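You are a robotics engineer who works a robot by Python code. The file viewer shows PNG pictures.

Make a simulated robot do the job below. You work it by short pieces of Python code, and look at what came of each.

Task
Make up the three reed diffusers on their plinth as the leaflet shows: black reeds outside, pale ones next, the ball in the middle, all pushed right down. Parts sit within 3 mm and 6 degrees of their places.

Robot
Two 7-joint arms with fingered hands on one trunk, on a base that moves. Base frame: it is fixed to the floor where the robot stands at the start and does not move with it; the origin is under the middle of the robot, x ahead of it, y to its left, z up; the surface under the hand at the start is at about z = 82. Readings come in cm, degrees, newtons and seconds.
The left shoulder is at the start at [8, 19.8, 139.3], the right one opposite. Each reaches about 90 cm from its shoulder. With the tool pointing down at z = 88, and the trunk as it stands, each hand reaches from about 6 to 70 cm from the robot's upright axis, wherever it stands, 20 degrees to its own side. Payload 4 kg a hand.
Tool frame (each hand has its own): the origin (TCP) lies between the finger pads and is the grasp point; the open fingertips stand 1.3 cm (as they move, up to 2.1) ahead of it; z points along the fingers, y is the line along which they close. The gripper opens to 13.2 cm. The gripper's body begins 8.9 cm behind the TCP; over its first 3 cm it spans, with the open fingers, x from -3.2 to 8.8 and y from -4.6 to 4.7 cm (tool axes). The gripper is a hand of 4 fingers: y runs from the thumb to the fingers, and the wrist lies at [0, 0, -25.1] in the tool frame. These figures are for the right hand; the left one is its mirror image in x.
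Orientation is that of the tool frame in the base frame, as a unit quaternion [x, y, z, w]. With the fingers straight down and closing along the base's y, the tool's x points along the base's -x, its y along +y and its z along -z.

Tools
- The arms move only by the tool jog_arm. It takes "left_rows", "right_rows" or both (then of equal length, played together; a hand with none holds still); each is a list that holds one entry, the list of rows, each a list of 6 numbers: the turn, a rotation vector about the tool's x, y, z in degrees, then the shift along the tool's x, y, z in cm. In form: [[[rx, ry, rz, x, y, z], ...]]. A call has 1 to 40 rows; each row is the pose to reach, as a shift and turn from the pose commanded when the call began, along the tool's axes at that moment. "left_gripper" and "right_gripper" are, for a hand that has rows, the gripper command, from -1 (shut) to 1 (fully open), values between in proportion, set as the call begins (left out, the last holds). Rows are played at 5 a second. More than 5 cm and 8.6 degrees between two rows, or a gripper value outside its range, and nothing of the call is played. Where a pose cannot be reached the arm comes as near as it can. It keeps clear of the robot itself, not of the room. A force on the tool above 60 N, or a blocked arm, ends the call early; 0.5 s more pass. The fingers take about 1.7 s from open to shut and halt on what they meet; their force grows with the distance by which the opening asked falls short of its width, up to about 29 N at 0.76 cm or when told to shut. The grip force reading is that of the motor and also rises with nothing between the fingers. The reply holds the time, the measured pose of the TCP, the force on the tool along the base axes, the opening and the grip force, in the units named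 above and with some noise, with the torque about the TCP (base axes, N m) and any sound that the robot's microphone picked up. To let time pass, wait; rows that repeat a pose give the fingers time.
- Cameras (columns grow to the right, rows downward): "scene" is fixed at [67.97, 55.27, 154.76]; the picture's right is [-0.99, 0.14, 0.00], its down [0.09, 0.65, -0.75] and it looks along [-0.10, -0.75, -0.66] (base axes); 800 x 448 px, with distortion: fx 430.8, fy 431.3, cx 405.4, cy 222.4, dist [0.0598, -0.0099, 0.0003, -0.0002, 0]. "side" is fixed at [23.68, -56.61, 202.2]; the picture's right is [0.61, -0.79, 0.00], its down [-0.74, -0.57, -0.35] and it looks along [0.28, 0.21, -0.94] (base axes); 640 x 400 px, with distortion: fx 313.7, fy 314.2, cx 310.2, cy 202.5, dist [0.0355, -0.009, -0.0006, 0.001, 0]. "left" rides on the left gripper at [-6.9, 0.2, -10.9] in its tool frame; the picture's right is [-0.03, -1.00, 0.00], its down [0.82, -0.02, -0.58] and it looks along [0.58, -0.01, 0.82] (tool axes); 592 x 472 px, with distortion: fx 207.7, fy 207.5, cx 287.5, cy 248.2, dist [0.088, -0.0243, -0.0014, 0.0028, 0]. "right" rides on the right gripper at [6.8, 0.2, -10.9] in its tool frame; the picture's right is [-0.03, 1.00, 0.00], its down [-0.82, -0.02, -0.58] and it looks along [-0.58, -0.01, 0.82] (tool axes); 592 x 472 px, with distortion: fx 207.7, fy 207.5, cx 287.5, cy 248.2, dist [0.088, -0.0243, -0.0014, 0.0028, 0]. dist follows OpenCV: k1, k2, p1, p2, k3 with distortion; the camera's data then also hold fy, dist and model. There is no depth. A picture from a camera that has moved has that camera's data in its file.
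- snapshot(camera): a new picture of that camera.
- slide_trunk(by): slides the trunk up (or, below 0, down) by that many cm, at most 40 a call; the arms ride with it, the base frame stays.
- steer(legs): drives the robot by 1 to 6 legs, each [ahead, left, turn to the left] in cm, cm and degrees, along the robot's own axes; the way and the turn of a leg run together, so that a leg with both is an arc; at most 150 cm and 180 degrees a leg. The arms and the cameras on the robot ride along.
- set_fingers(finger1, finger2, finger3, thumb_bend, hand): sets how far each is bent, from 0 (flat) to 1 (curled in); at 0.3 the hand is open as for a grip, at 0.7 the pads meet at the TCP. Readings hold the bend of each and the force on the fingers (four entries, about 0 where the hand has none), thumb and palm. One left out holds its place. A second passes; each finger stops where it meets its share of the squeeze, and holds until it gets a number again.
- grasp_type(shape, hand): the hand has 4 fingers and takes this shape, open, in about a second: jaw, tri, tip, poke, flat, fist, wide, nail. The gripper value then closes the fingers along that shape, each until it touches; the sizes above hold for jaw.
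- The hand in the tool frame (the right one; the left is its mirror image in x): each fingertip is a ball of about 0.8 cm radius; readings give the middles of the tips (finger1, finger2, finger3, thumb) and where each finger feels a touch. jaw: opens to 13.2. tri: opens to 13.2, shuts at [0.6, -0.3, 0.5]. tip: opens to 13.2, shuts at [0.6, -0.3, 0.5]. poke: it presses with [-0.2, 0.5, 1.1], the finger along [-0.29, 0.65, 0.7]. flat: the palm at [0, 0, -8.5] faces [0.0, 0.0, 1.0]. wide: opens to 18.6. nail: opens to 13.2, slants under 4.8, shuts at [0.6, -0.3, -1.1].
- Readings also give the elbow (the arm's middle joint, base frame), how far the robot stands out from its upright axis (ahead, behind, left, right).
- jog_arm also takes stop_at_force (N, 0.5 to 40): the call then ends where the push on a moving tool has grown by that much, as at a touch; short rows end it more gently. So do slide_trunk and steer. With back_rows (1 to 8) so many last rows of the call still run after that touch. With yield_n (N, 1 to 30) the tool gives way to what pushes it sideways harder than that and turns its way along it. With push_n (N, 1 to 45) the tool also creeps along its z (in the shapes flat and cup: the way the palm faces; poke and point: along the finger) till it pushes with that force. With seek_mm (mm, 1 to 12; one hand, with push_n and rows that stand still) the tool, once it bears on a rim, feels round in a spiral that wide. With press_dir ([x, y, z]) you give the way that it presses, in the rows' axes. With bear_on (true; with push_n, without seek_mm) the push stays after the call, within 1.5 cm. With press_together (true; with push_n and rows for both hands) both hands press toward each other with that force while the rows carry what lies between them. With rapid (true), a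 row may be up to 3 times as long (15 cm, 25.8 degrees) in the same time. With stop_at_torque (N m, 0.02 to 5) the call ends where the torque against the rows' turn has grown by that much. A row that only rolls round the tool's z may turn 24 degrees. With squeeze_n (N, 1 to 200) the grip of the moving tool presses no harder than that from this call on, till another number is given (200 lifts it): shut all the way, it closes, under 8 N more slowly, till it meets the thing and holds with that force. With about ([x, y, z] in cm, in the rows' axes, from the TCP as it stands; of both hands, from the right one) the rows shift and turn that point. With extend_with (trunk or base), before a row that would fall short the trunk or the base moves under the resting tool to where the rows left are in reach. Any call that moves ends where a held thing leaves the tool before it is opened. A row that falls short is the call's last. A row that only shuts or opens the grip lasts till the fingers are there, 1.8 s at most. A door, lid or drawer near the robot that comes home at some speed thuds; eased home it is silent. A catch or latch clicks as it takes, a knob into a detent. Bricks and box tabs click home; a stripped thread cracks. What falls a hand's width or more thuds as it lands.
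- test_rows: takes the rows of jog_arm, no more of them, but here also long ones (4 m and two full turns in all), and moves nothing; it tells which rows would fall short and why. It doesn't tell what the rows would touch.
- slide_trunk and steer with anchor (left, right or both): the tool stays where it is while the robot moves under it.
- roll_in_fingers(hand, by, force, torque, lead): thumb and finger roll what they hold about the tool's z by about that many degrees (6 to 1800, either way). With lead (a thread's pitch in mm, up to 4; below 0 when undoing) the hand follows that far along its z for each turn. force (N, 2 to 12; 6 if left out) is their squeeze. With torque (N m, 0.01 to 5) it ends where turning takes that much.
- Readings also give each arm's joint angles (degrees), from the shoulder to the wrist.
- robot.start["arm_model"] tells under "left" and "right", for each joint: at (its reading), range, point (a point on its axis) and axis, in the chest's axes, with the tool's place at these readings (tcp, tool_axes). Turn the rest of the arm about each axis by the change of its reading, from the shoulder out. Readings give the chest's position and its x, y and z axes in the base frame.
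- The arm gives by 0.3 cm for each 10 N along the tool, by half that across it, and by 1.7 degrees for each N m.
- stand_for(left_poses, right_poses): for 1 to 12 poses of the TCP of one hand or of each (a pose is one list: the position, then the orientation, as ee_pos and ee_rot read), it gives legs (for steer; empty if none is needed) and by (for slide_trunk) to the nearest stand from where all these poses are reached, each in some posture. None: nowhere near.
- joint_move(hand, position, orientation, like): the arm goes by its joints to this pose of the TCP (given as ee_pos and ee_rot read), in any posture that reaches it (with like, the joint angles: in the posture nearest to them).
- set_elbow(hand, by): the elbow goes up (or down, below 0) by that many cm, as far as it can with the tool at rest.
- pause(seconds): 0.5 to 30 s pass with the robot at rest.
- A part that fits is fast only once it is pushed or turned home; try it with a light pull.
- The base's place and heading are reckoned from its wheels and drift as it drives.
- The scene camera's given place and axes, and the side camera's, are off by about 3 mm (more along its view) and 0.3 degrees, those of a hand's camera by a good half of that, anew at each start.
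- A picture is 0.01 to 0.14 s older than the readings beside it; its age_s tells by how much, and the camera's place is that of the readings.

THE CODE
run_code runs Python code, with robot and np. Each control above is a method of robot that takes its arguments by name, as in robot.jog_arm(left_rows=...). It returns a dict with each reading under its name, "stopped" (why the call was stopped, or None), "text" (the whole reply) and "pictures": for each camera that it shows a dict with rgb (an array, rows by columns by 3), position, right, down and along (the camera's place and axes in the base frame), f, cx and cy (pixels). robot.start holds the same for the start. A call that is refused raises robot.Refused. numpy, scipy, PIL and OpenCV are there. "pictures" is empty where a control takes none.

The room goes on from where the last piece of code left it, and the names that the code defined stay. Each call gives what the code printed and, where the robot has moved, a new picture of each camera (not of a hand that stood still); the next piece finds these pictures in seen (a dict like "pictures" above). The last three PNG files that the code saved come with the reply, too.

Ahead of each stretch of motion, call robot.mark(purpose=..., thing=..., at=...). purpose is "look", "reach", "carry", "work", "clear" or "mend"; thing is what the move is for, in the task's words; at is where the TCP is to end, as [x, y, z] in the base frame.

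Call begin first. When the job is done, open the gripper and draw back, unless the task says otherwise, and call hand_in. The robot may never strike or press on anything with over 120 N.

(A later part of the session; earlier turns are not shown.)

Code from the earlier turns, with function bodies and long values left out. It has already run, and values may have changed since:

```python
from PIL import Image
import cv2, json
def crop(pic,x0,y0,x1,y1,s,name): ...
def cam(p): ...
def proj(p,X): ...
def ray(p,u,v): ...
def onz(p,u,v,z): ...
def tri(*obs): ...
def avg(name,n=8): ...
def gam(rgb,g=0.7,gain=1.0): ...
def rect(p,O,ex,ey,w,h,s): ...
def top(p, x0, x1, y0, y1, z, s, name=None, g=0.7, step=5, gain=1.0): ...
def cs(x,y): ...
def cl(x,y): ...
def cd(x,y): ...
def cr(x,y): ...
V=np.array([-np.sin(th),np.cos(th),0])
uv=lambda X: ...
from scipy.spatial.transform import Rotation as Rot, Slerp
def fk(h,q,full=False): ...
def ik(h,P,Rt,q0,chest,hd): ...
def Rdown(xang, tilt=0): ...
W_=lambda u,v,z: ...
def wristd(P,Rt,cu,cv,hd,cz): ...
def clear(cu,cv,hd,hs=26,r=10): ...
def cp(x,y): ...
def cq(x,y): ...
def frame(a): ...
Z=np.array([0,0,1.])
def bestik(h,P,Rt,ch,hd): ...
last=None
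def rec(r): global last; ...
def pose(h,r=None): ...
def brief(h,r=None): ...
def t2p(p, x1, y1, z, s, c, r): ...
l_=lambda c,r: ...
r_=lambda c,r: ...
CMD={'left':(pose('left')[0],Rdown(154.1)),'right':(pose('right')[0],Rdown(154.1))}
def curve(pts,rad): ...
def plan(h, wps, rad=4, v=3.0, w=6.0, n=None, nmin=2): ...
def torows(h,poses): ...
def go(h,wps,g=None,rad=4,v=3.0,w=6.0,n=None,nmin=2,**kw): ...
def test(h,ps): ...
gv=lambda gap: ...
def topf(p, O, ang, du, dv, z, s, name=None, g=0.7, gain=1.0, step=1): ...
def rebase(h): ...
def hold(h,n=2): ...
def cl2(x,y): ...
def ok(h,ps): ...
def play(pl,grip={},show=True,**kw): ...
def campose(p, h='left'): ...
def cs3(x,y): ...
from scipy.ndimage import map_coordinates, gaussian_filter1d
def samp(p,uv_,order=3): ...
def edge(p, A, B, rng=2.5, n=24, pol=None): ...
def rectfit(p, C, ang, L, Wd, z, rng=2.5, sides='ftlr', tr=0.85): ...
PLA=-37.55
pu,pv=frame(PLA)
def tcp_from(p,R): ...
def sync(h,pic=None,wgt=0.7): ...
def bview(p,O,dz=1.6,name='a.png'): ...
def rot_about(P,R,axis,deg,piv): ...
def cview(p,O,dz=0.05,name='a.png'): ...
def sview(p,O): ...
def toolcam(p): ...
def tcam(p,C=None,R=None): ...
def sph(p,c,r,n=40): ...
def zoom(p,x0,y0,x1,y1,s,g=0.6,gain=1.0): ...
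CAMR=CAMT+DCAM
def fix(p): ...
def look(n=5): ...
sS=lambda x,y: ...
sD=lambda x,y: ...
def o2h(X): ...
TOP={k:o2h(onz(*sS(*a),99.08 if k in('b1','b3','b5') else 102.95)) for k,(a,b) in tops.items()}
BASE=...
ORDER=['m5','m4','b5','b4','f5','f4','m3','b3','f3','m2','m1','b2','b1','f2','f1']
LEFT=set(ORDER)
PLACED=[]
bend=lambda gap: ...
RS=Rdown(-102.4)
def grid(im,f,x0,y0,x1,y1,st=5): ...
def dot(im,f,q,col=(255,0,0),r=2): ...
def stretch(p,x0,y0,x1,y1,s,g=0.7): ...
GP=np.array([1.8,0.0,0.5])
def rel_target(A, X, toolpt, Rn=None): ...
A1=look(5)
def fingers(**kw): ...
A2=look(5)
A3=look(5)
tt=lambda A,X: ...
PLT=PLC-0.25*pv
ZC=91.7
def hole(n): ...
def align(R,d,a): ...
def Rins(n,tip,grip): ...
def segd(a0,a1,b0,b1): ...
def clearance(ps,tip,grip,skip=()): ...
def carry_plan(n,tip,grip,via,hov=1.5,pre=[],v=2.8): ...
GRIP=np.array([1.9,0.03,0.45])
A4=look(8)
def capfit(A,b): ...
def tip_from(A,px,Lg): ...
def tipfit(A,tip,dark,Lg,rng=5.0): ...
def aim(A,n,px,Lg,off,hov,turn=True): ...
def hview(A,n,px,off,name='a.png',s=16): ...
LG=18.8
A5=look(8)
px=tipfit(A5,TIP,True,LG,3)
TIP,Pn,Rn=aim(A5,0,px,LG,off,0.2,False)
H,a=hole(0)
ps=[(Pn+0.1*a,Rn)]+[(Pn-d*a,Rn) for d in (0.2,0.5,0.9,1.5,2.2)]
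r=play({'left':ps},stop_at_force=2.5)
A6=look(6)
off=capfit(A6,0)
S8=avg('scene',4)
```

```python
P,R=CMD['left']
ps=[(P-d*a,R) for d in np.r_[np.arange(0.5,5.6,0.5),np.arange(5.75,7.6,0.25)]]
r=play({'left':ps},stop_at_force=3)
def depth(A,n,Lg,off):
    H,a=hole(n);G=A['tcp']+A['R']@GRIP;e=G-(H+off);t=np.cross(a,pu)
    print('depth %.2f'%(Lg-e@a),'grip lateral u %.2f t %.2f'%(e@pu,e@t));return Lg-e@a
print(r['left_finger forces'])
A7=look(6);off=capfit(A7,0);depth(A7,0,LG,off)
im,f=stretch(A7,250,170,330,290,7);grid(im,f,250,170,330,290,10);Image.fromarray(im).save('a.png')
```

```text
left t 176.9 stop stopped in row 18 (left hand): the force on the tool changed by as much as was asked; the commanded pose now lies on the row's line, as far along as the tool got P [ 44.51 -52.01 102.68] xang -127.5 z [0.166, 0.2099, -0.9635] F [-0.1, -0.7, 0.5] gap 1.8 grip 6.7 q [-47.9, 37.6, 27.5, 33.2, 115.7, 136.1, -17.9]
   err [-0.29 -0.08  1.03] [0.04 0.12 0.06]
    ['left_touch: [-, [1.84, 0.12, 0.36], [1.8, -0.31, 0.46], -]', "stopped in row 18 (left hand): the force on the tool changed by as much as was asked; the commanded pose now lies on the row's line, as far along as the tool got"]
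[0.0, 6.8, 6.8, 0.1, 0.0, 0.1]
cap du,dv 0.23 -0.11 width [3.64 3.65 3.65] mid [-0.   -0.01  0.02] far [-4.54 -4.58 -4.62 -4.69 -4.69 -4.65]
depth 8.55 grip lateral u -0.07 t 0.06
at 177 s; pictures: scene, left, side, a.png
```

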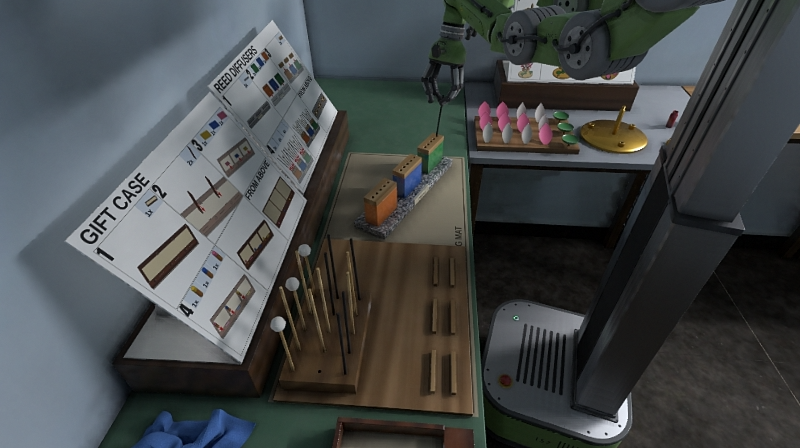

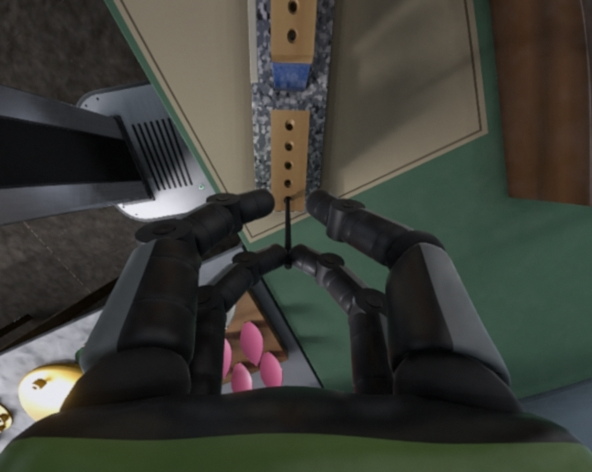

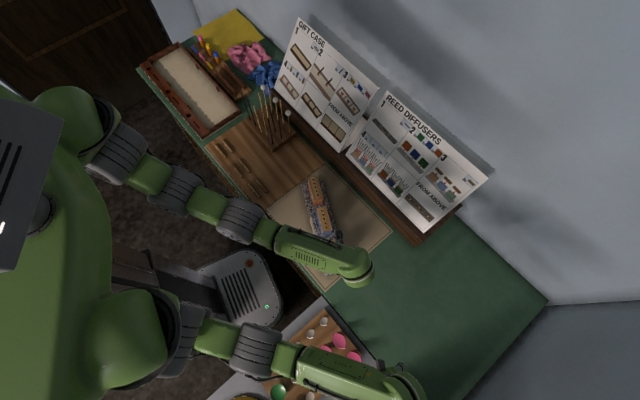

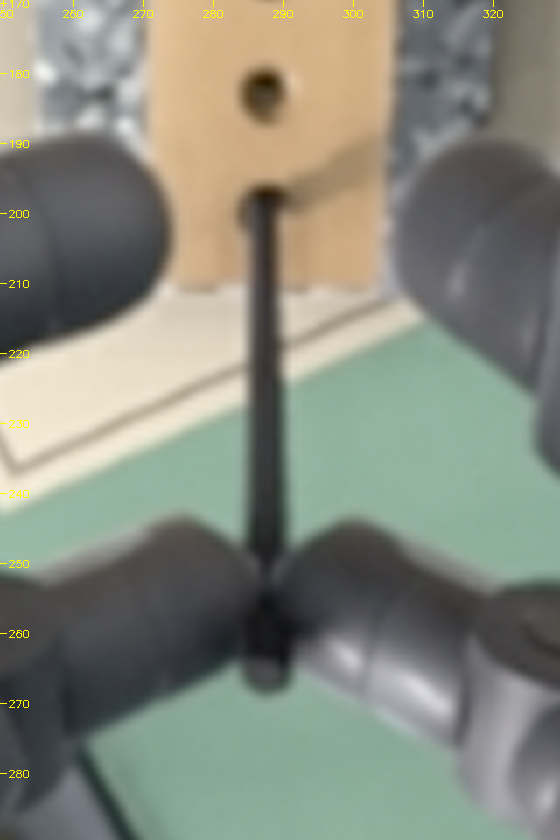

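```python
BALLS=('b1','b3','b5');BLACK=('m5','f5','f4','m2','m1','f1')
def release(n,k2=None):
    robot.mark(purpose='clear',thing=thing(ORDER[n]),at=[float(x) for x in CMD['left'][0]+3.5*hole(n)[1]])
    b=bend(3.4 if n%5==2 else 1.7)
    r=rec(robot.set_fingers(hand='left',finger2=b,finger3=b));PLACED.append(n)
    print('released',r['left_finger forces'],r.get('left_touch'))
thing=lambda k:'ball reed' if k in BALLS else 'black reed' if k in BLACK else 'pale reed'
def approach(n_prev,k,A=None):
    if A is not None: CMD['left']=(0.5*(A['tcp']+pose('left')[0]),CMD['left'][1])
    P,R=CMD['left'];a=hole(n_prev)[1]
    hov=TOP[k]+1.8*V+(2.8 if k not in BALLS else 3.4)*Z
    robot.mark(purpose='reach',thing=thing(k),at=[float(x) for x in hov])
    up=P+a*(106.8-P[2])/a[2];q=uv(hov)
    mid=W_(70,min(0,q[1]-12),108)
    wps=[(up,R),(mid,Rdown(-112)),(np.r_[hov[:2],107.6]-1.0*V,RS),(hov,RS)]
    ps=plan('left',wps,rad=4,v=3.6)
    if ok('left',ps): return play({'left':ps},{'left':gv(3.4 if k in BALLS else 1.7)})
def rview(A,k,name='a.png',extra=[]):
    q=proj(A,TOP[k]);x0,y0=round(q[0]-22),round(q[1]-22)
    im,f=stretch(A,x0,y0,x0+44,y0+44,14);grid(im,f,x0,y0,x0+44,y0+44,4);dot(im,f,q)
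    for e in extra: dot(im,f,e,(0,255,0))
    Image.fromarray(im).save(name);print('top px',q)
release(0)
A8=look(5)
im,f=stretch(A8,250,170,330,290,6);grid(im,f,250,170,330,290,10);Image.fromarray(im).save('b.png')
k='m4';r=approach(0,k,A8)
A0=look(6);rview(A0,k)
```

```text
released [0.0, 0.0, 0.1, 0.0, 0.0, 0.0] None
left t 184.2 stop None P [ 77.2   13.02 105.37] xang -102.4 z [-0.0003, -0.0028, -1.0] F [-0.4, 0.3, 0.9] gap 1.68 grip 0.0 q [41.3, 25.8, 48.6, 28.8, 133.6, 129.4, -74.4]
   err [ 0.06  0.39 -0.08] [-0.16  0.02 -0.03]
top px [288.09 240.41]
at 184 s; pictures: scene, left, side, b.png, a.png
```

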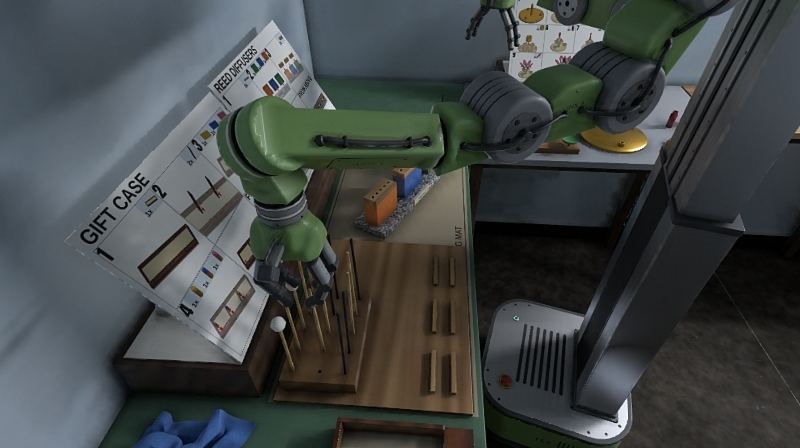

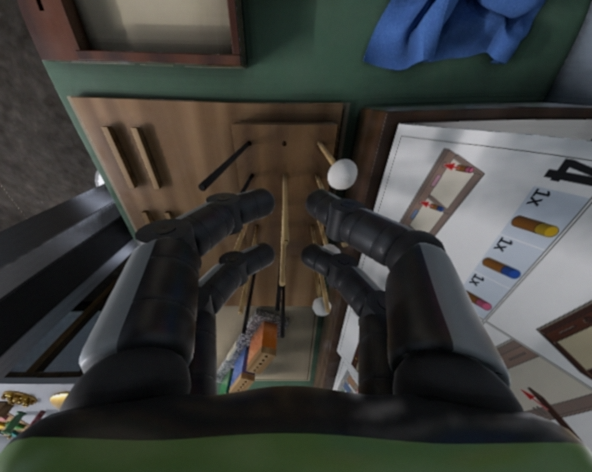

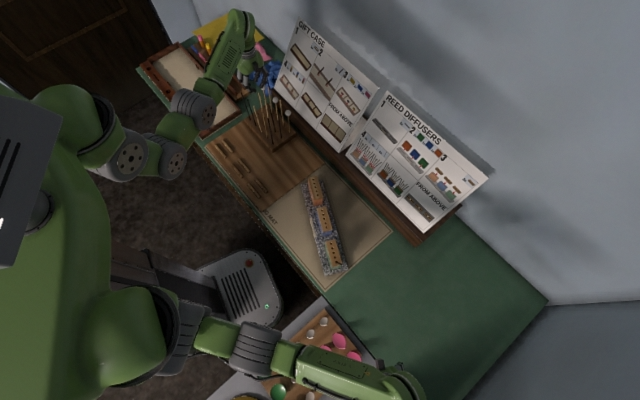

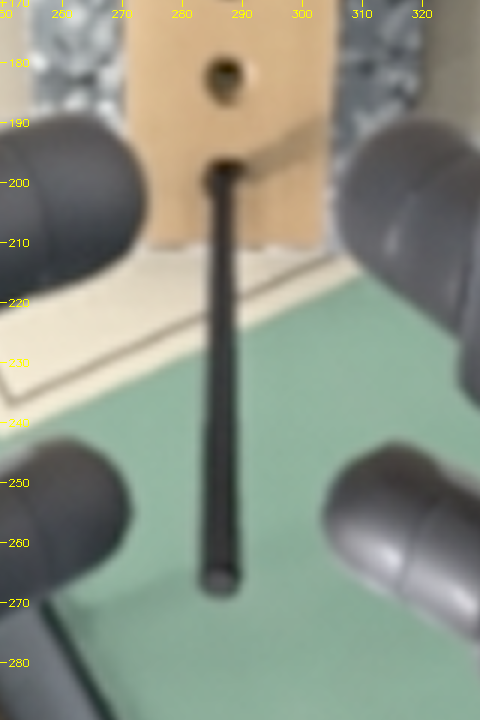

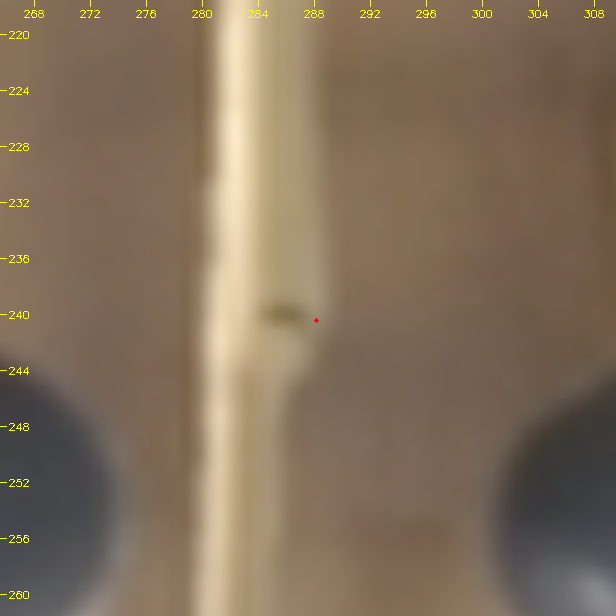

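```python
def plan2(wps,vs,rad=3,w=6.5,e=0.08):
    P0,R0_=CMD['left'];Ps=[P0]+[np.array(p,float) for p,_ in wps];Rs=[R0_]+[R for _,R in wps]
    c,s,sk=curve(Ps,rad);sl=Slerp(sk,Rot.from_matrix(np.array(Rs)))
    ss=np.linspace(0,s[-1],600);rs=sl(np.clip(ss,sk[0],sk[-1]));da=np.degrees((rs[:-1].inv()*rs[1:]).magnitude())
    vv=np.interp(ss[1:],sk,vs);cost=np.r_[0,np.cumsum(np.maximum(np.diff(ss)/vv,da/w))]
    n=min(40,int(np.ceil(cost[-1]/(1-e))));t=np.linspace(0,1,n+1)[1:]
    f=np.where(t<e,t*t/(2*e),np.where(t>1-e,(1-e)-(1-t)**2/(2*e),t-e/2))/(1-e)
    si=np.interp(f*cost[-1],cost,ss)
    return [(np.array([np.interp(x,s,c[:,k_]) for k_ in range(3)]),sl(np.clip(x,sk[0],sk[-1])).as_matrix()) for x in si]
def pick(A,k,px):
    ball=k in BALLS
    Xt=onz(A,px[0],px[1],TOP[k][2]);print('top off',uv(Xt-TOP[k]));TOP[k]=Xt
    Xg=Xt if ball else Xt+(BASE[k]-Xt)*1.1/16.95
    Pn,Rn=rel_target(A,Xg,GP);P=CMD['left'][0]
    robot.mark(purpose='reach',thing=thing(k),at=[float(x) for x in Xg-RS@GP])
    r=go('left',[([Pn[0],Pn[1],P[2]-0.8],Rn),(Pn,Rn)],v=1.2,rad=0.5,show=False)
    B=look(4);print('touch',r.get('left_touch'),'top in tool',tt(B,Xt))
    return B
def pinch(ball=False):
    r=fingers(finger2=0.72,finger3=0.72);t=r.get('left_touch')
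    good=t is not None and t[1] is not None and t[2] is not None and min(r['left_finger forces'][1:3])>3 and (t[1][1]-t[2][1])>(1.8 if ball else 0.3)
    if not good: print('PINCH DOUBTFUL')
    return good
def carry(n,k,tip,via,A,hov=1.5,vmax=4.2):
    H,a=hole(n);Rn=Rins(n,tip,GRIP);Rv=Rdown(PLA-90)
    CMD['left']=(0.5*(A['tcp']+pose('left')[0]),CMD['left'][1]);P,R=CMD['left']
    ax=(TOP[k]-BASE[k])/np.linalg.norm(TOP[k]-BASE[k])
    wps=[(P+6.3*ax,R)];vs=[1.5,1.6]
    for X,v_ in via: wps.append((np.array(X)-R@tip,R));vs.append(v_)
    if n<10: wps.append((PLT+15*pv+94.8*Z-Rv@tip,Rv));vs.append(vmax)
    X=H+3.0*a+(2.5 if n<10 else 2.0)*pv;X[2]=max(X[2],94.5)
    wps.append((X-Rn@tip,Rn));vs.append(2.2);wps.append((H+hov*a-Rn@tip,Rn));vs.append(1.5)
    ps=plan2(wps,vs);LEFT.discard(k);cl=clearance(ps,tip,GRIP);print(len(ps),cl)
    robot.mark(purpose='carry',thing=thing(k),at=[float(x) for x in ps[-1][0]])
    if min(cl.values())>0.6 and ok('left',ps): return play({'left':ps})
    print('NOT MOVED')
def lane(vl,ul=71.0): return [(W_(ul,vl,89.8),1.7),(W_(64.3,vl,90.2),2.2),(W_(64.4,12,91),4.2),(W_(67,0,93.8),4.2)]
n=1;k='m4'
B=pick(A0,k,(285.4,242.4))
im,f=stretch(B,260,235,316,285,9);grid(im,f,260,235,316,285,5);dot(im,f,proj(B,TOP[k]));Image.fromarray(im).save('b.png')
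TIP=np.array([1.9,0,19.25])
if pinch():
    r=carry(n,k,TIP,lane(29.3,71.8),B)
    if r:
        A4=look(8);off=capfit(A4,0);px=tipfit(A4,TIP,False,LG);print(px);hview(A4,n,px,off)
```

```text
top off [-0.2  -0.19  0.  ]
touch None top in tool [ 1.74  0.16 -0.48]
bend [0.65, 0.71, 0.71, 0.65] forces [0.1, 0.0, 0.0, 0.0, 0.0, 0.0] tips [[1.84, 0.68, 0.41], [1.81, -0.66, 0.37]] touch None F [0.9, 0.5, -0.2] None
PINCH DOUBTFUL
at 187 s; pictures: scene, left, side, b.png
```

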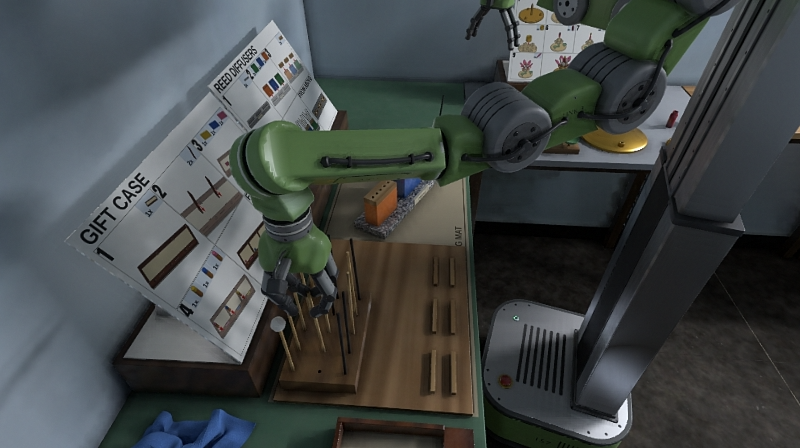

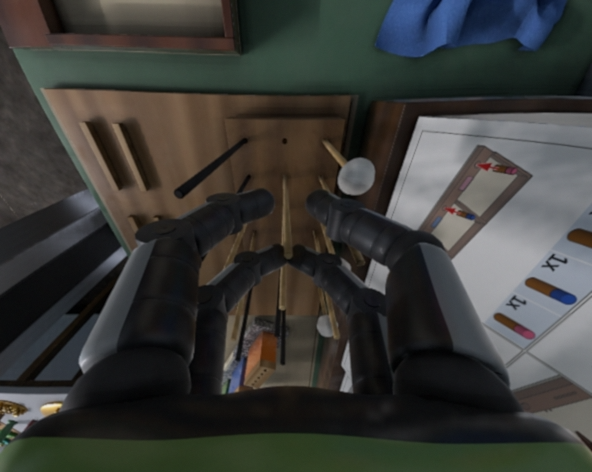

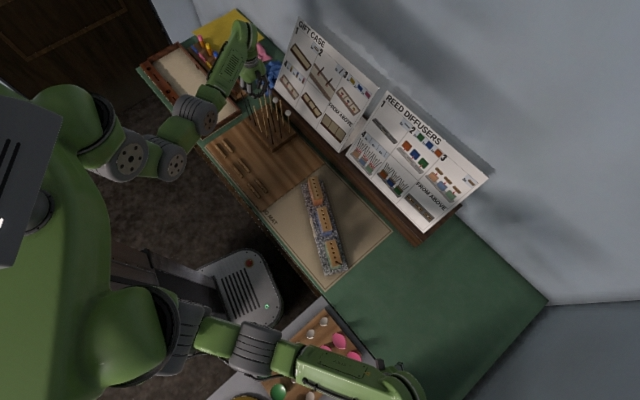

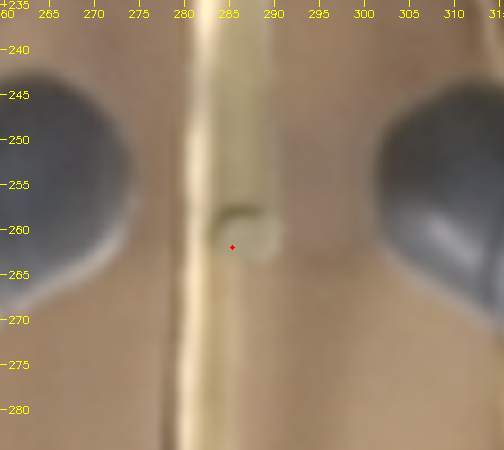

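```python
B2=look(6);S9=avg('scene',5)
im,f=stretch(B2,255,225,320,290,10);grid(im,f,255,225,320,290,5);dot(im,f,proj(B2,TOP[k]));dot(im,f,proj(tcam(B2,CAMR),GP),(0,255,0))
im2,f2=zoom(S9,280,265,345,330,10,0.55);grid(im2,f2,280,265,345,330,5)
Image.fromarray(np.hstack([im,im2])).save('a.png')
print(B['tcp'],B2['tcp'],pose('left')[0],CMD['left'][0],A0['tcp'])
print(tri((A0,285.4,242.4),(B,287,260.8)))
```

```text
[ 77.05  12.4  102.17] [ 77.04  12.4  102.18] [ 77.01  12.23 102.18] [ 76.86  12.21 102.28] [ 77.18  12.93 105.21]
(array([ 76.49,  10.33, 102.04]), [0.06, 0.06])
at 187 s; pictures: a.png
```

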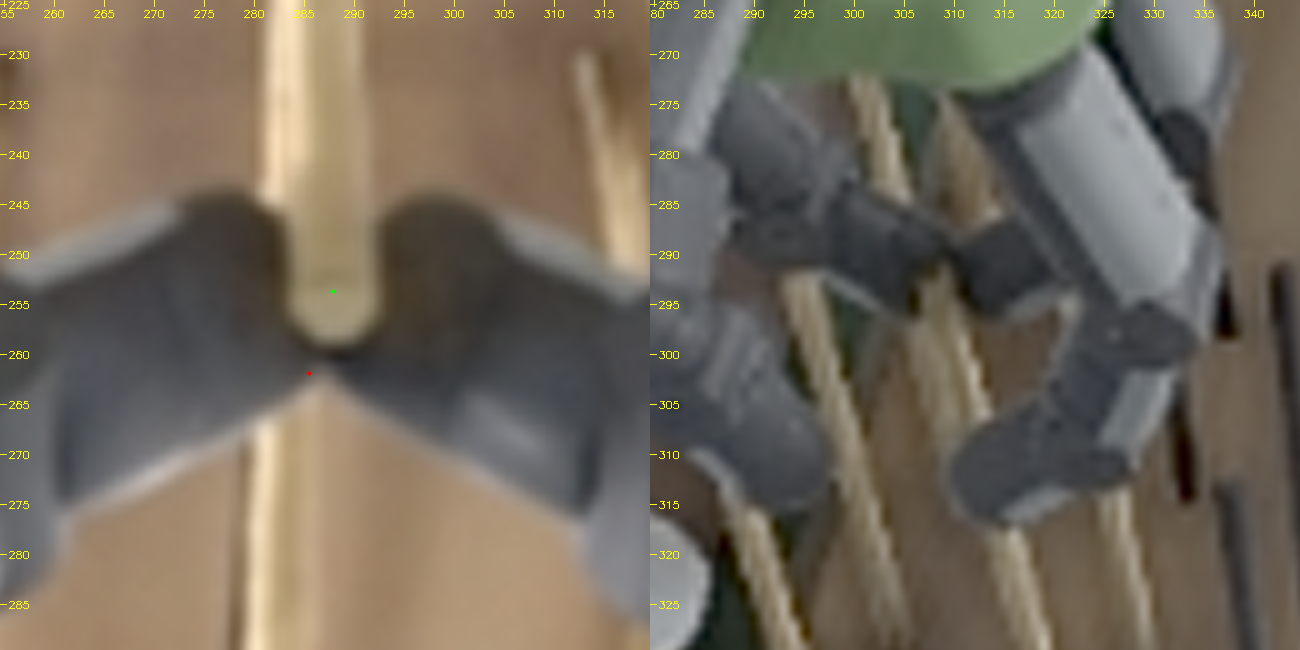

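```python
robot.mark(purpose='mend',thing='pale reed',at=[float(x) for x in CMD['left'][0]])
r=fingers(finger2=bend(1.7),finger3=bend(1.7))
B=look(8);S10=avg('scene',8)
rview(B,'m4','a.png')
q=proj(S10,TOP['m4']+np.array([-0.14,1.01,-0.3]));print(q)
x0,y0=round(q[0]-30),round(q[1]-25)
im,f=stretch(S10,x0,y0,x0+60,y0+50,12);grid(im,f,x0,y0,x0+60,y0+50,4);Image.fromarray(im).save('b.png')
im,f=stretch(B,200,170,380,350,4);Image.fromarray(im).save('c.png')
print(B['tcp'],r['left_fingertips'])
```

```text
bend [0.65, 0.64, 0.64, 0.65] forces [0.1, 0.0, 0.1, 0.0, 0.0, 0.0] tips [[1.83, 1.75, 0.54], [1.75, -1.66, 0.52]] touch None F [0.7, -0.2, -0.4] None
top px [285.48 261.89]
[311.26 300.56]
[ 77.04  12.4  102.18] [[-1.81, 1.52, 0.51], [1.83, 1.75, 0.54], [1.75, -1.66, 0.52], [-1.9, -1.67, 0.63]]
at 188 s; pictures: scene, side, a.png, b.png, c.png
```

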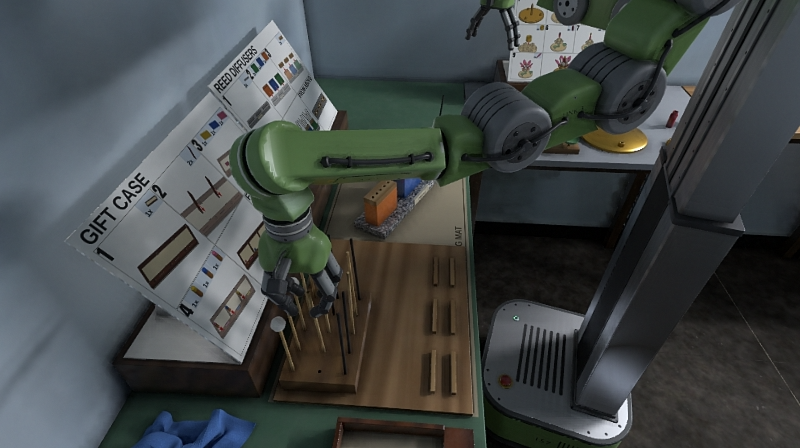

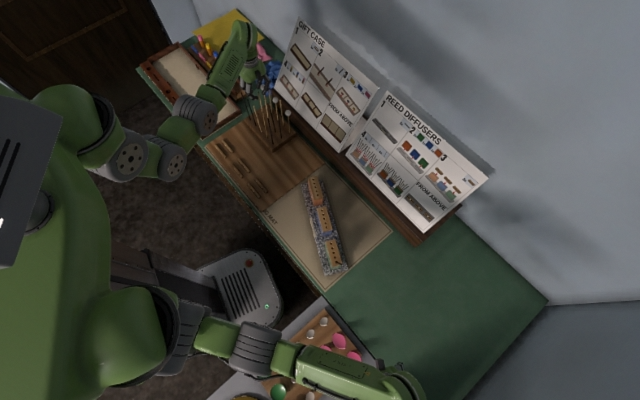

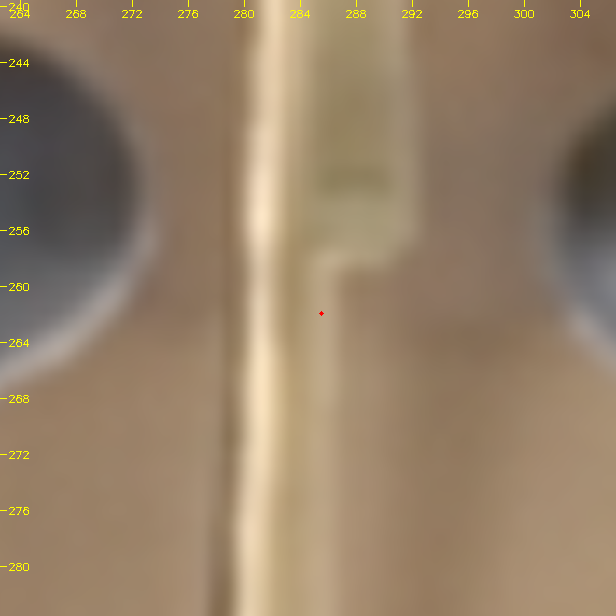

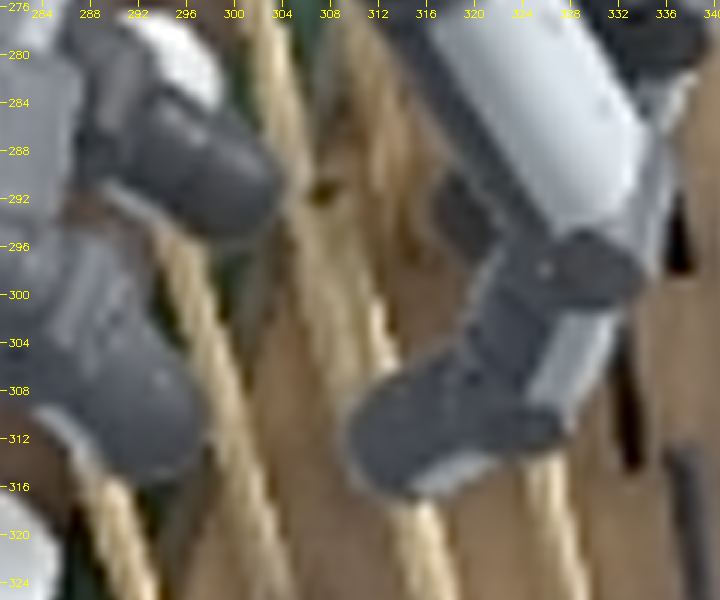

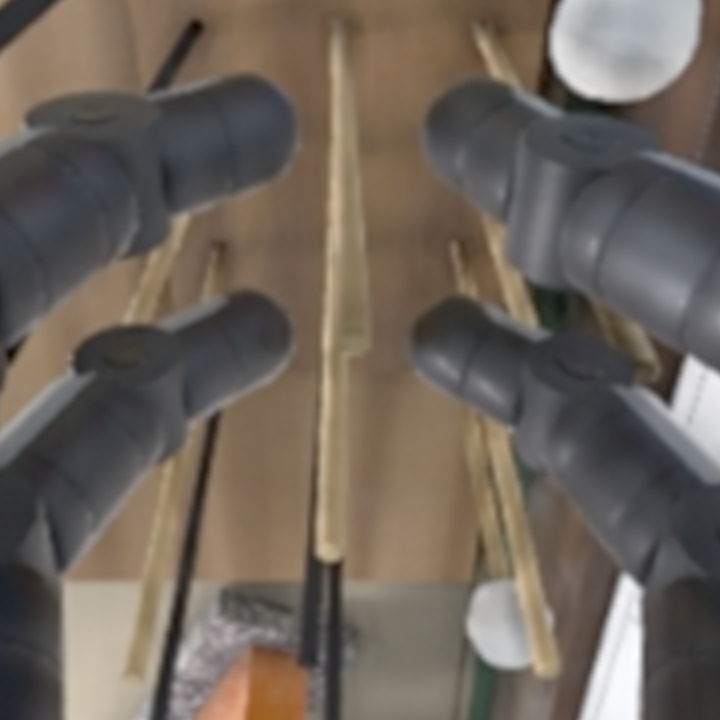

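```python
for nm,v_ in list(globals().items()):
    if isinstance(v_,dict) and 'rgb' in v_ and 'position' in v_:
        print(nm,np.round(v_['position'],2),v_.get('tcp'),np.asarray(v_['rgb']).shape)
off_s=np.array([-0.14,1.01,-0.3])
x0,y0=280,270
im,f=stretch(S10,x0,y0,x0+60,y0+60,14);grid(im,f,x0,y0,x0+60,y0+60,4)
for z in (101.5,102,102.65):
    X=onz(B,288.2,255.7,z);print(z,uv(X),tt(B,X),proj(S10,X+off_s));dot(im,f,proj(S10,X+off_s),(255,0,0),3)
for t in last['left_fingertips']:
    X=B['tcp']+B['R']@np.array(t);dot(im,f,proj(S10,X+off_s),(0,255,0),3)
for k_ in TOP:
    dot(im,f,proj(S10,TOP[k_]+off_s),(0,255,255),3);q=f(proj(S10,TOP[k_]+off_s));cv2.putText(im,k_,(int(q[0])+4,int(q[1])),0,0.5,(0,255,255),1)
Image.fromarray(im).save('b.png')
```

```text
S0 [ 67.97  55.27 154.76] None (448, 800, 3)
D0 [ 23.68 -56.61 202.2 ] None (400, 640, 3)
L0 [ 70.29   3.38 125.21] None (472, 592, 3)
R0 [ 28.35 -29.27 109.7 ] None (472, 592, 3)
L1 [ 72.94 -43.79 125.1 ] None (472, 592, 3)
R1 [ 21.11 -54.85 109.56] None (472, 592, 3)
S1 [ 67.97  55.27 154.76] None (448, 800, 3)
D1 [ 23.68 -56.61 202.2 ] None (400, 640, 3)
R2 [ 43.91 -76.98 102.15] None (472, 592, 3)
L2 [ 74.17  -6.77 111.05] None (472, 592, 3)
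R3 [ 50.78 -43.98  94.2 ] None (472, 592, 3)
R4 [ 29.72 -59.66 113.93] None (472, 592, 3)
L3 [ 74.29  -6.69 110.91] None (472, 592, 3)
L4 [74.11 -6.1  99.31] None (472, 592, 3)
S2 [ 67.97  55.27 154.76] None (448, 800, 3)
B [ 78.22  18.93 112.9 ] [ 77.04  12.4  102.18] (472, 592, 3)
L5 [75.26 -4.7  99.77] None (472, 592, 3)
L6 [75.28 -4.66 99.77] None (472, 592, 3)
L7 [ 66.54 -23.53 102.41] None (472, 592, 3)
L8 [ 66.42 -23.4  100.84] None (472, 592, 3)
S3 [ 67.97  55.27 154.76] None (448, 800, 3)
p [ -6.88   0.23 -10.86] None (472, 592, 3)
L9 [ 66.49 -23.39 100.74] None (472, 592, 3)
L10 [ 66.48 -23.15 100.96] None (472, 592, 3)
L11 [ 66.36 -23.22  99.68] None (472, 592, 3)
L12 [ 71.53  -9.18 106.84] None (472, 592, 3)
L13 [72.24 -9.85 99.93] None (472, 592, 3)
L14 [ 72.    -9.84 100.08] None (472, 592, 3)
L15 [ 59.15 -32.68 101.61] None (472, 592, 3)
L16 [ 59.31 -32.6  101.09] None (472, 592, 3)
L17 [ 59.47 -32.62 100.96] None (472, 592, 3)
L18 [ 59.34 -32.69  99.92] None (472, 592, 3)
L19 [ 61.12  12.07 106.27] None (472, 592, 3)
L20 [ 60.55  12.05 100.12] None (472, 592, 3)
L21 [ 60.53  12.05 100.13] None (472, 592, 3)
L22 [ 51.44 -43.13 101.84] None (472, 592, 3)
L23 [ 51.32 -42.89 101.26] None (472, 592, 3)
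L24 [ 51.22 -43.02 100.05] None (472, 592, 3)
S4 [ 67.97  55.27 154.76] None (448, 800, 3)
L25 [ 56.56  -3.93 101.08] None (472, 592, 3)
L26 [56.69 -4.15 95.85] None (472, 592, 3)
L27 [56.69 -4.14 95.85] None (472, 592, 3)
L28 [ 67.02 -22.46 103.9 ] None (472, 592, 3)
L29 [ 66.99 -22.15 103.62] None (472, 592, 3)
L30 [ 67.15 -22.04 102.46] None (472, 592, 3)
S5 [ 67.97  55.27 154.76] None (448, 800, 3)
L31 [ 56.7   17.72 100.78] None (472, 592, 3)
L32 [56.66 17.23 95.91] None (472, 592, 3)
L33 [56.63 17.22 95.93] None (472, 592, 3)
L34 [ 59.25 -32.62 103.83] None (472, 592, 3)
L35 [ 59.1  -32.73 103.54] None (472, 592, 3)
L36 [ 59.31 -32.83 102.42] None (472, 592, 3)
L37 [ 57.28   7.56 100.62] None (472, 592, 3)
L38 [57.01  6.98 95.95] None (472, 592, 3)
L39 [56.96  7.02 95.95] None (472, 592, 3)
L40 [ 40.09 -43.57 104.  ] None (472, 592, 3)
L41 [ 39.93 -43.51 102.61] None (472, 592, 3)
L42 [ 39.85 -43.55 102.51] None (472, 592, 3)
A0 [ 78.39  19.46 115.93] [ 77.18  12.93 105.21] (472, 592, 3)
S6 [ 67.97  55.27 154.76] None (448, 800, 3)
A1 [ 78.32  23.43 112.88] [ 77.08  16.92 102.15] (472, 592, 3)
A2 [ 78.3   23.41 112.92] [ 77.07  16.91 102.18] (472, 592, 3)
A3 [ 78.16  23.41 118.82] [ 76.93  16.91 108.08] (472, 592, 3)
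S7 [ 67.97  55.27 154.76] None (448, 800, 3)
Sx [ 67.83  56.28 154.46] None (448, 800, 3)
Lf [ 74.29  -6.96 110.79] [ 74.48 -13.55 100.04] (472, 592, 3)
A4 [ 45.09 -50.69 124.25] [ 42.82 -53.78 112.24] (472, 592, 3)
A5 [ 45.04 -50.87 123.57] [ 43.15 -53.82 111.46] (472, 592, 3)
A6 [ 45.38 -50.31 120.97] [ 43.47 -53.25 108.86] (472, 592, 3)
S8 [ 67.97  55.27 154.76] None (448, 800, 3)
A7 [ 46.45 -49.21 114.71] [ 44.54 -52.16 102.6 ] (472, 592, 3)
A8 [ 46.46 -49.26 114.68] [ 44.55 -52.22 102.57] (472, 592, 3)
B2 [ 78.22  18.93 112.9 ] [ 77.04  12.4  102.18] (472, 592, 3)
S9 [ 67.97  55.27 154.76] None (448, 800, 3)
S10 [ 67.97  55.27 154.76] None (448, 800, 3)
101.5 [ 72.62  26.53 101.5 ] [ 2.12 -0.03  0.68] [311.72 303.26]
102 [ 72.6   26.92 102.  ] [ 1.73 -0.02  0.18] [310.73 303.21]
102.65 [ 72.59  27.42 102.65] [ 1.24 -0.01 -0.47] [309.42 303.13]
at 188 s; pictures: b.png
```

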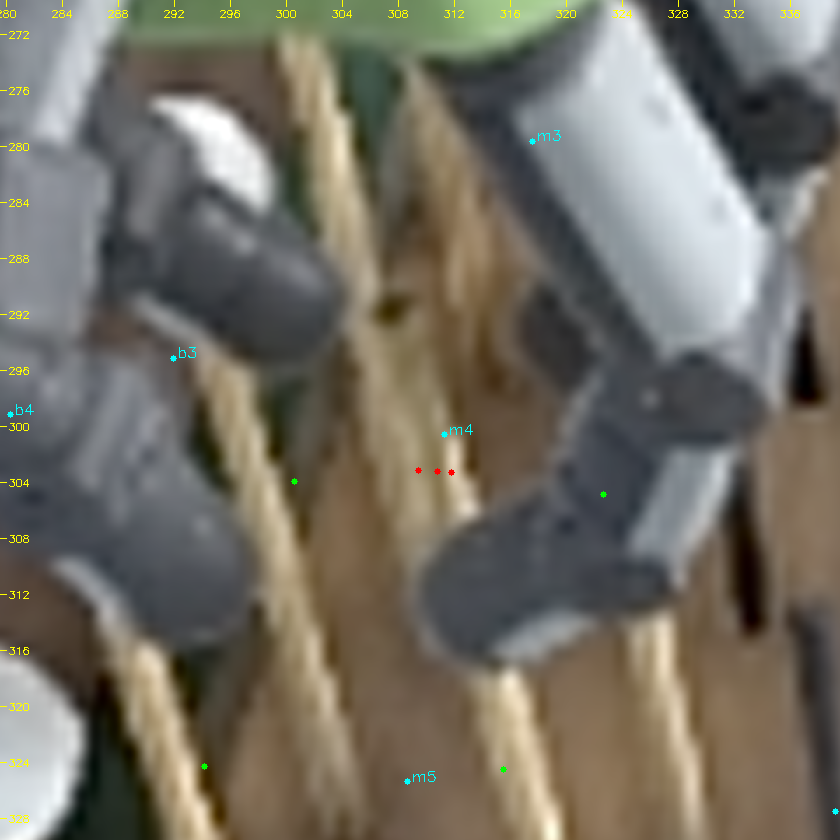

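```python
def sc(S):
    q=dict(S);q['position']=np.array(S['position'])+off_s;return q
Sc=sc(S10)
im,f=stretch(S10,x0,y0,x0+60,y0+60,14);grid(im,f,x0,y0,x0+60,y0+60,4)
for z in (101.5,102,102.65):
    X=onz(B,288.2,255.7,z);print(z,uv(X),tt(B,X),proj(Sc,X));dot(im,f,proj(Sc,X),(255,0,0),3)
for t in last['left_fingertips']:
    X=B['tcp']+B['R']@np.array(t);dot(im,f,proj(Sc,X),(0,255,0),3)
for k_ in TOP:
    dot(im,f,proj(Sc,TOP[k_]),(0,255,255),3);q=f(proj(Sc,TOP[k_]));cv2.putText(im,k_,(int(q[0])+4,int(q[1])),0,0.5,(0,255,255),1)
Image.fromarray(im).save('b.png')
# tops of neighbours in several hand pictures
ims=[]
for k_ in ['m3','f3','b4','f4','m4']:
    row=[]
    for P_ in [A2,A3,A0,B]:
        q=proj(P_,TOP[k_]);a,b=round(q[0]-12),round(q[1]-12)
        im,f=stretch(P_,a,b,a+24,b+24,9);grid(im,f,a,b,a+24,b+24,4);dot(im,f,q);row.append(im)
    ims.append(np.hstack(row))
Image.fromarray(np.vstack(ims)).save('a.png')
```

```text
101.5 [ 72.62  26.53 101.5 ] [ 2.12 -0.03  0.68] [309.71 290.87]
102 [ 72.6   26.92 102.  ] [ 1.73 -0.02  0.18] [308.72 290.7 ]
102.65 [ 72.59  27.42 102.65] [ 1.24 -0.01 -0.47] [307.41 290.48]
at 188 s; pictures: b.png, a.png
```

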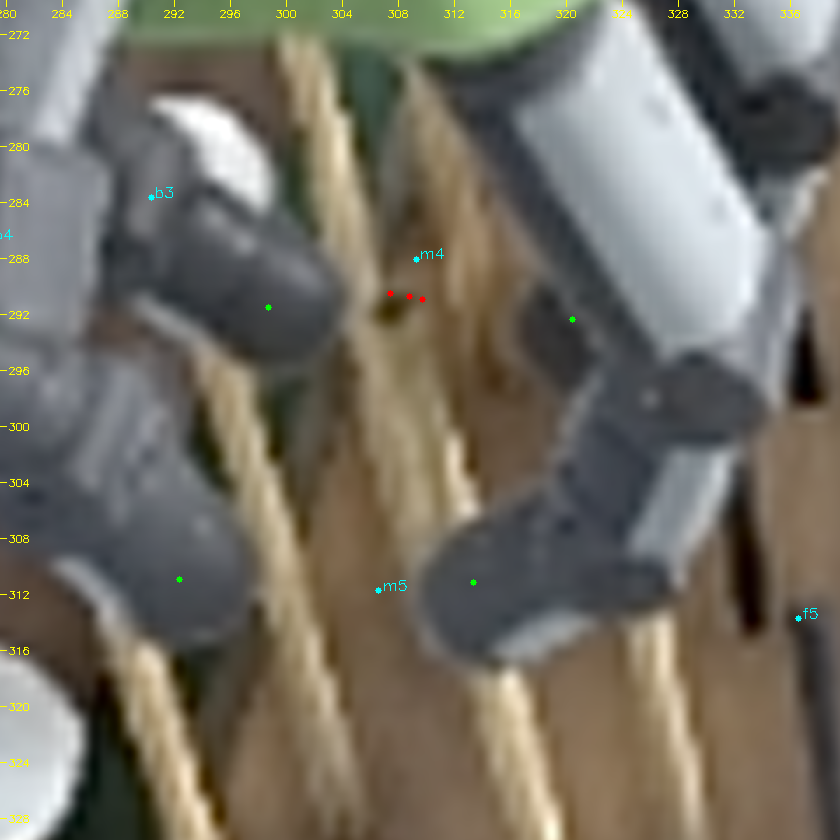

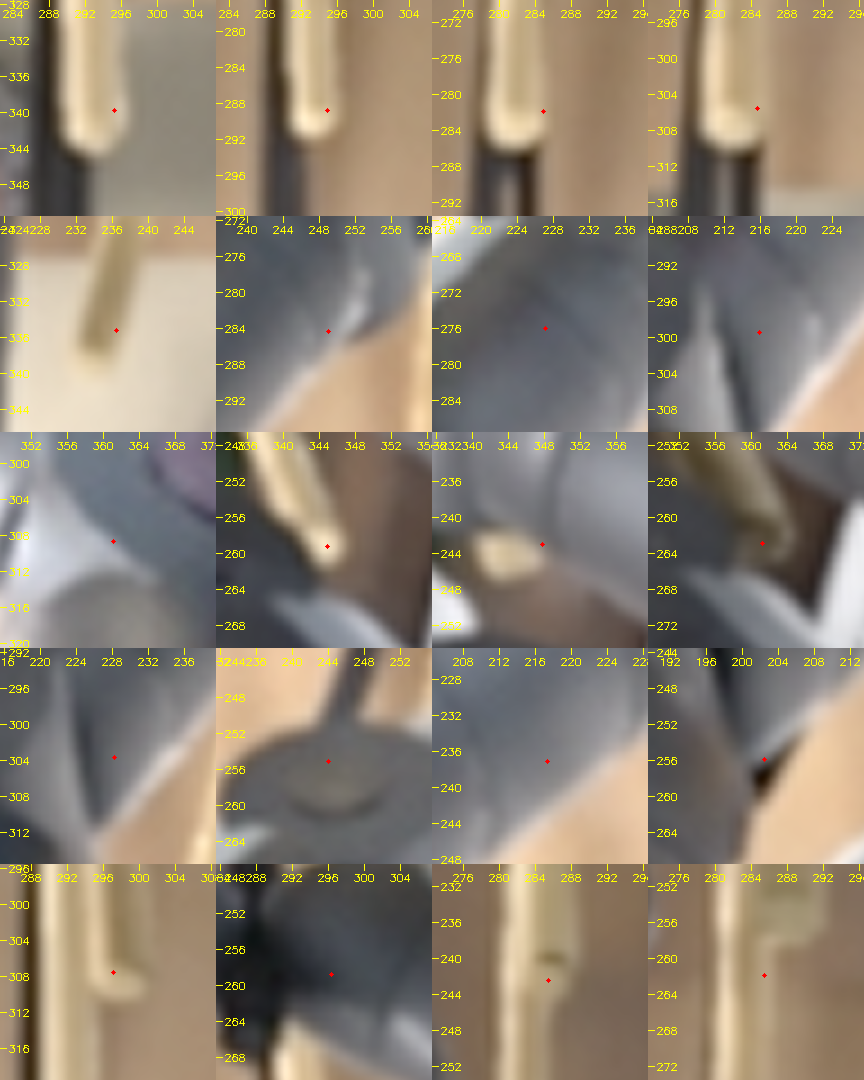

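```python
X,e=tri((A2,293.0,342.0),(A3,293.2,290.3),(A0,281.7,283.7),(B,282.3,307.5));print('m3',X,uv(X),e,uv(X-TOP['m3']))
X,e=tri((A2,297.8,308.4),(A0,285.6,242.3),(B,287,260.8));print('m4',X,uv(X),e)
X,e=tri((A3,345,259.3),(A0,344,244.3),(B,361.8,263));print('b4',X,uv(X),e)
print(tt(B,onz(B,288.2,255.7,102.55)),tt(B,BASE['m4']),tt(B,onz(B,200+338/4,170+22/4,85.7)))
im,f=stretch(A1,265,240,310,285,12);grid(im,f,265,240,310,285,4)
im2,f=stretch(A2,265,240,310,285,12);grid(im2,f,265,240,310,285,4)
Image.fromarray(np.hstack([im,im2])).save('a.png')
for px in [(287.5,265.7),(287,260.8),(288.2,255.7)]:
    print(px,[np.round(onz(tcam(B,CAMR),*px,z),2) for z in (-0.6,-0.4,-0.1)])
```

```text
m3 [ 75.43   6.62 102.83] [ 72.25  22.66 102.83] [0.01, 0.03, 0.07, 0.04] [-0.21 -0.04  0.18]
m4 [ 76.6   10.91 102.86] [ 72.47  27.11 102.86] [0.02, 0.05, 0.07]
b4 [ 81.02  10.07 103.05] [ 76.97  27.23 103.05] [0.11, 0.2, 0.1]
[ 1.31 -0.01 -0.37] [ 1.51  0.24 16.48] [ 1.32  0.43 16.48]
(287.5, 265.7) [array([ 1.94,  0.02, -0.6 ]), array([ 2.11,  0.02, -0.4 ]), array([ 2.36,  0.01, -0.1 ])]
(287, 260.8) [array([ 1.54,  0.06, -0.6 ]), array([ 1.7 ,  0.06, -0.4 ]), array([ 1.94,  0.05, -0.1 ])]
(288.2, 255.7) [array([ 1.14, -0.  , -0.6 ]), array([ 1.29, -0.01, -0.4 ]), array([ 1.52, -0.01, -0.1 ])]
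at 188 s; pictures: a.png
```

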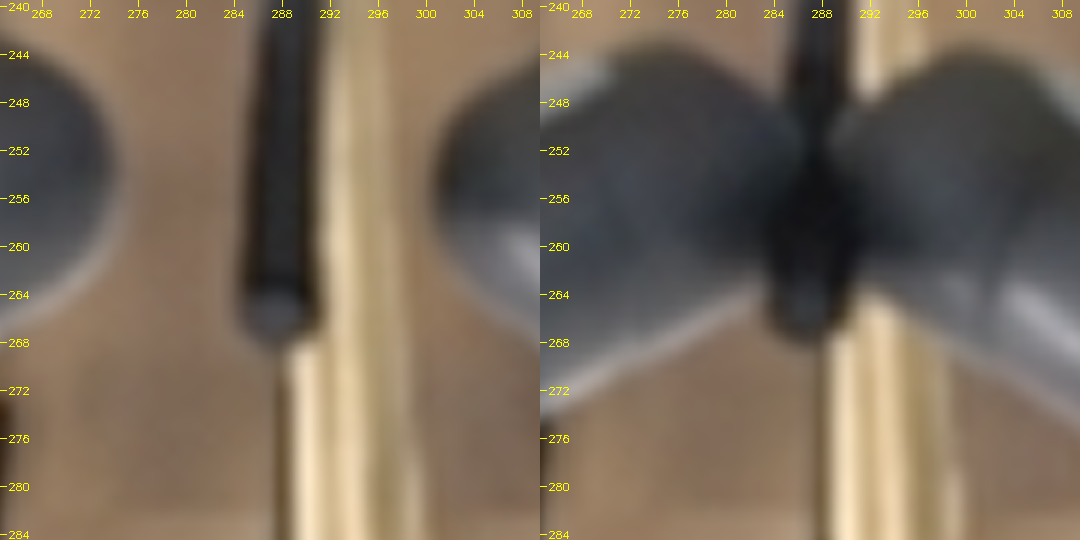

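```python
for k_ in TOP:
    if k_ not in BALLS: TOP[k_][2]=102.8
TOP['m3']=np.array([75.43,6.62,102.8]);TOP['b4']=np.array([81.05,9.95,102.8])
Xt=onz(B,288.2,255.7,102.8);TOP['m4']=Xt;t_=tt(B,Xt);print(t_)
P,R=CMD['left'];Pn=P+R@np.array([t_[0]-1.82,t_[1],0])
robot.mark(purpose='mend',thing='pale reed',at=[float(x) for x in Pn])
go('left',[(Pn,R)],v=0.6)
B=look(6);rview(B,'m4',extra=[(287.5,264.7)])
```

```text
[ 1.12 -0.   -0.62]
left t 188.5 stop None P [ 77.1   12.8  101.99] xang -102.4 z [-0.0016, -0.0013, -1.0] F [0.6, 0.2, -0.1] gap 1.79 grip 0.0 q [41.2, 25.3, 44.0, 30.6, 136.8, 124.2, -71.1]
   err [ 0.08 -0.09 -0.29] [-0.07  0.09 -0.03]
top px [287.02 262.7 ]
at 189 s; pictures: scene, left, side, a.png
```

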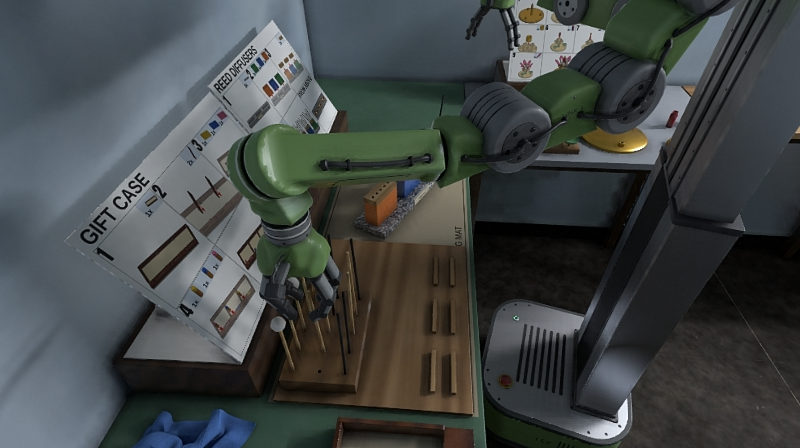

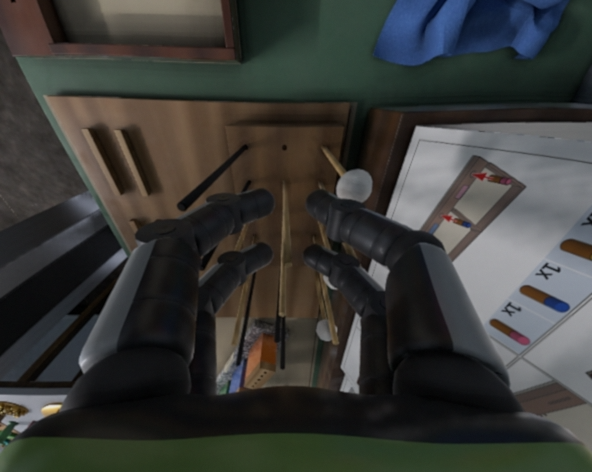

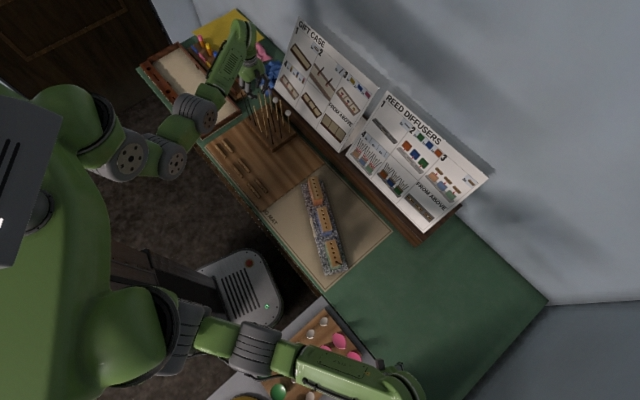

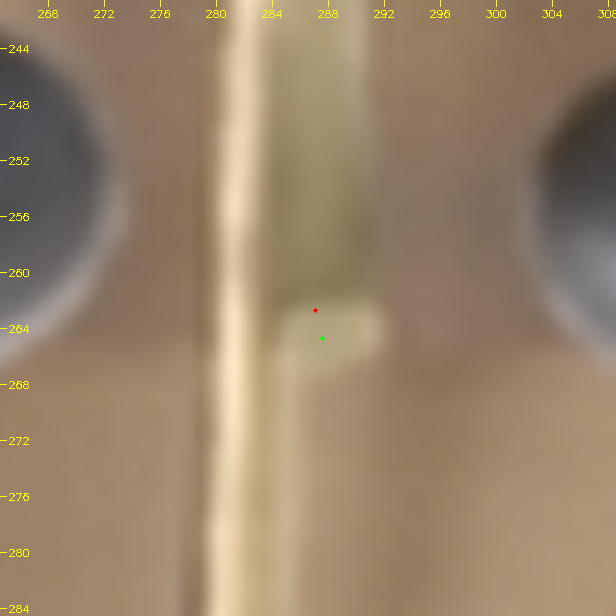

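```python
print(B['tcp'])
TOP['m4']=onz(B,288,264.7,102.8)
g_=pinch();B=look(6);rview(B,'m4',extra=[(287.5,264.7)]);print(g_,B['tcp'])
```

```text
[ 77.19  12.8  102.02]
bend [0.65, 0.72, 0.72, 0.65] forces [0.1, 0.0, 0.1, 0.0, 0.0, 0.0] tips [[1.84, 0.51, 0.44], [1.82, -0.42, 0.33]] touch None F [-1.0, -2.6, -0.1] None
PINCH DOUBTFUL
top px [286.54 264.77]
False [ 77.26  12.7  101.91]
at 190 s; pictures: scene, side, a.png
```

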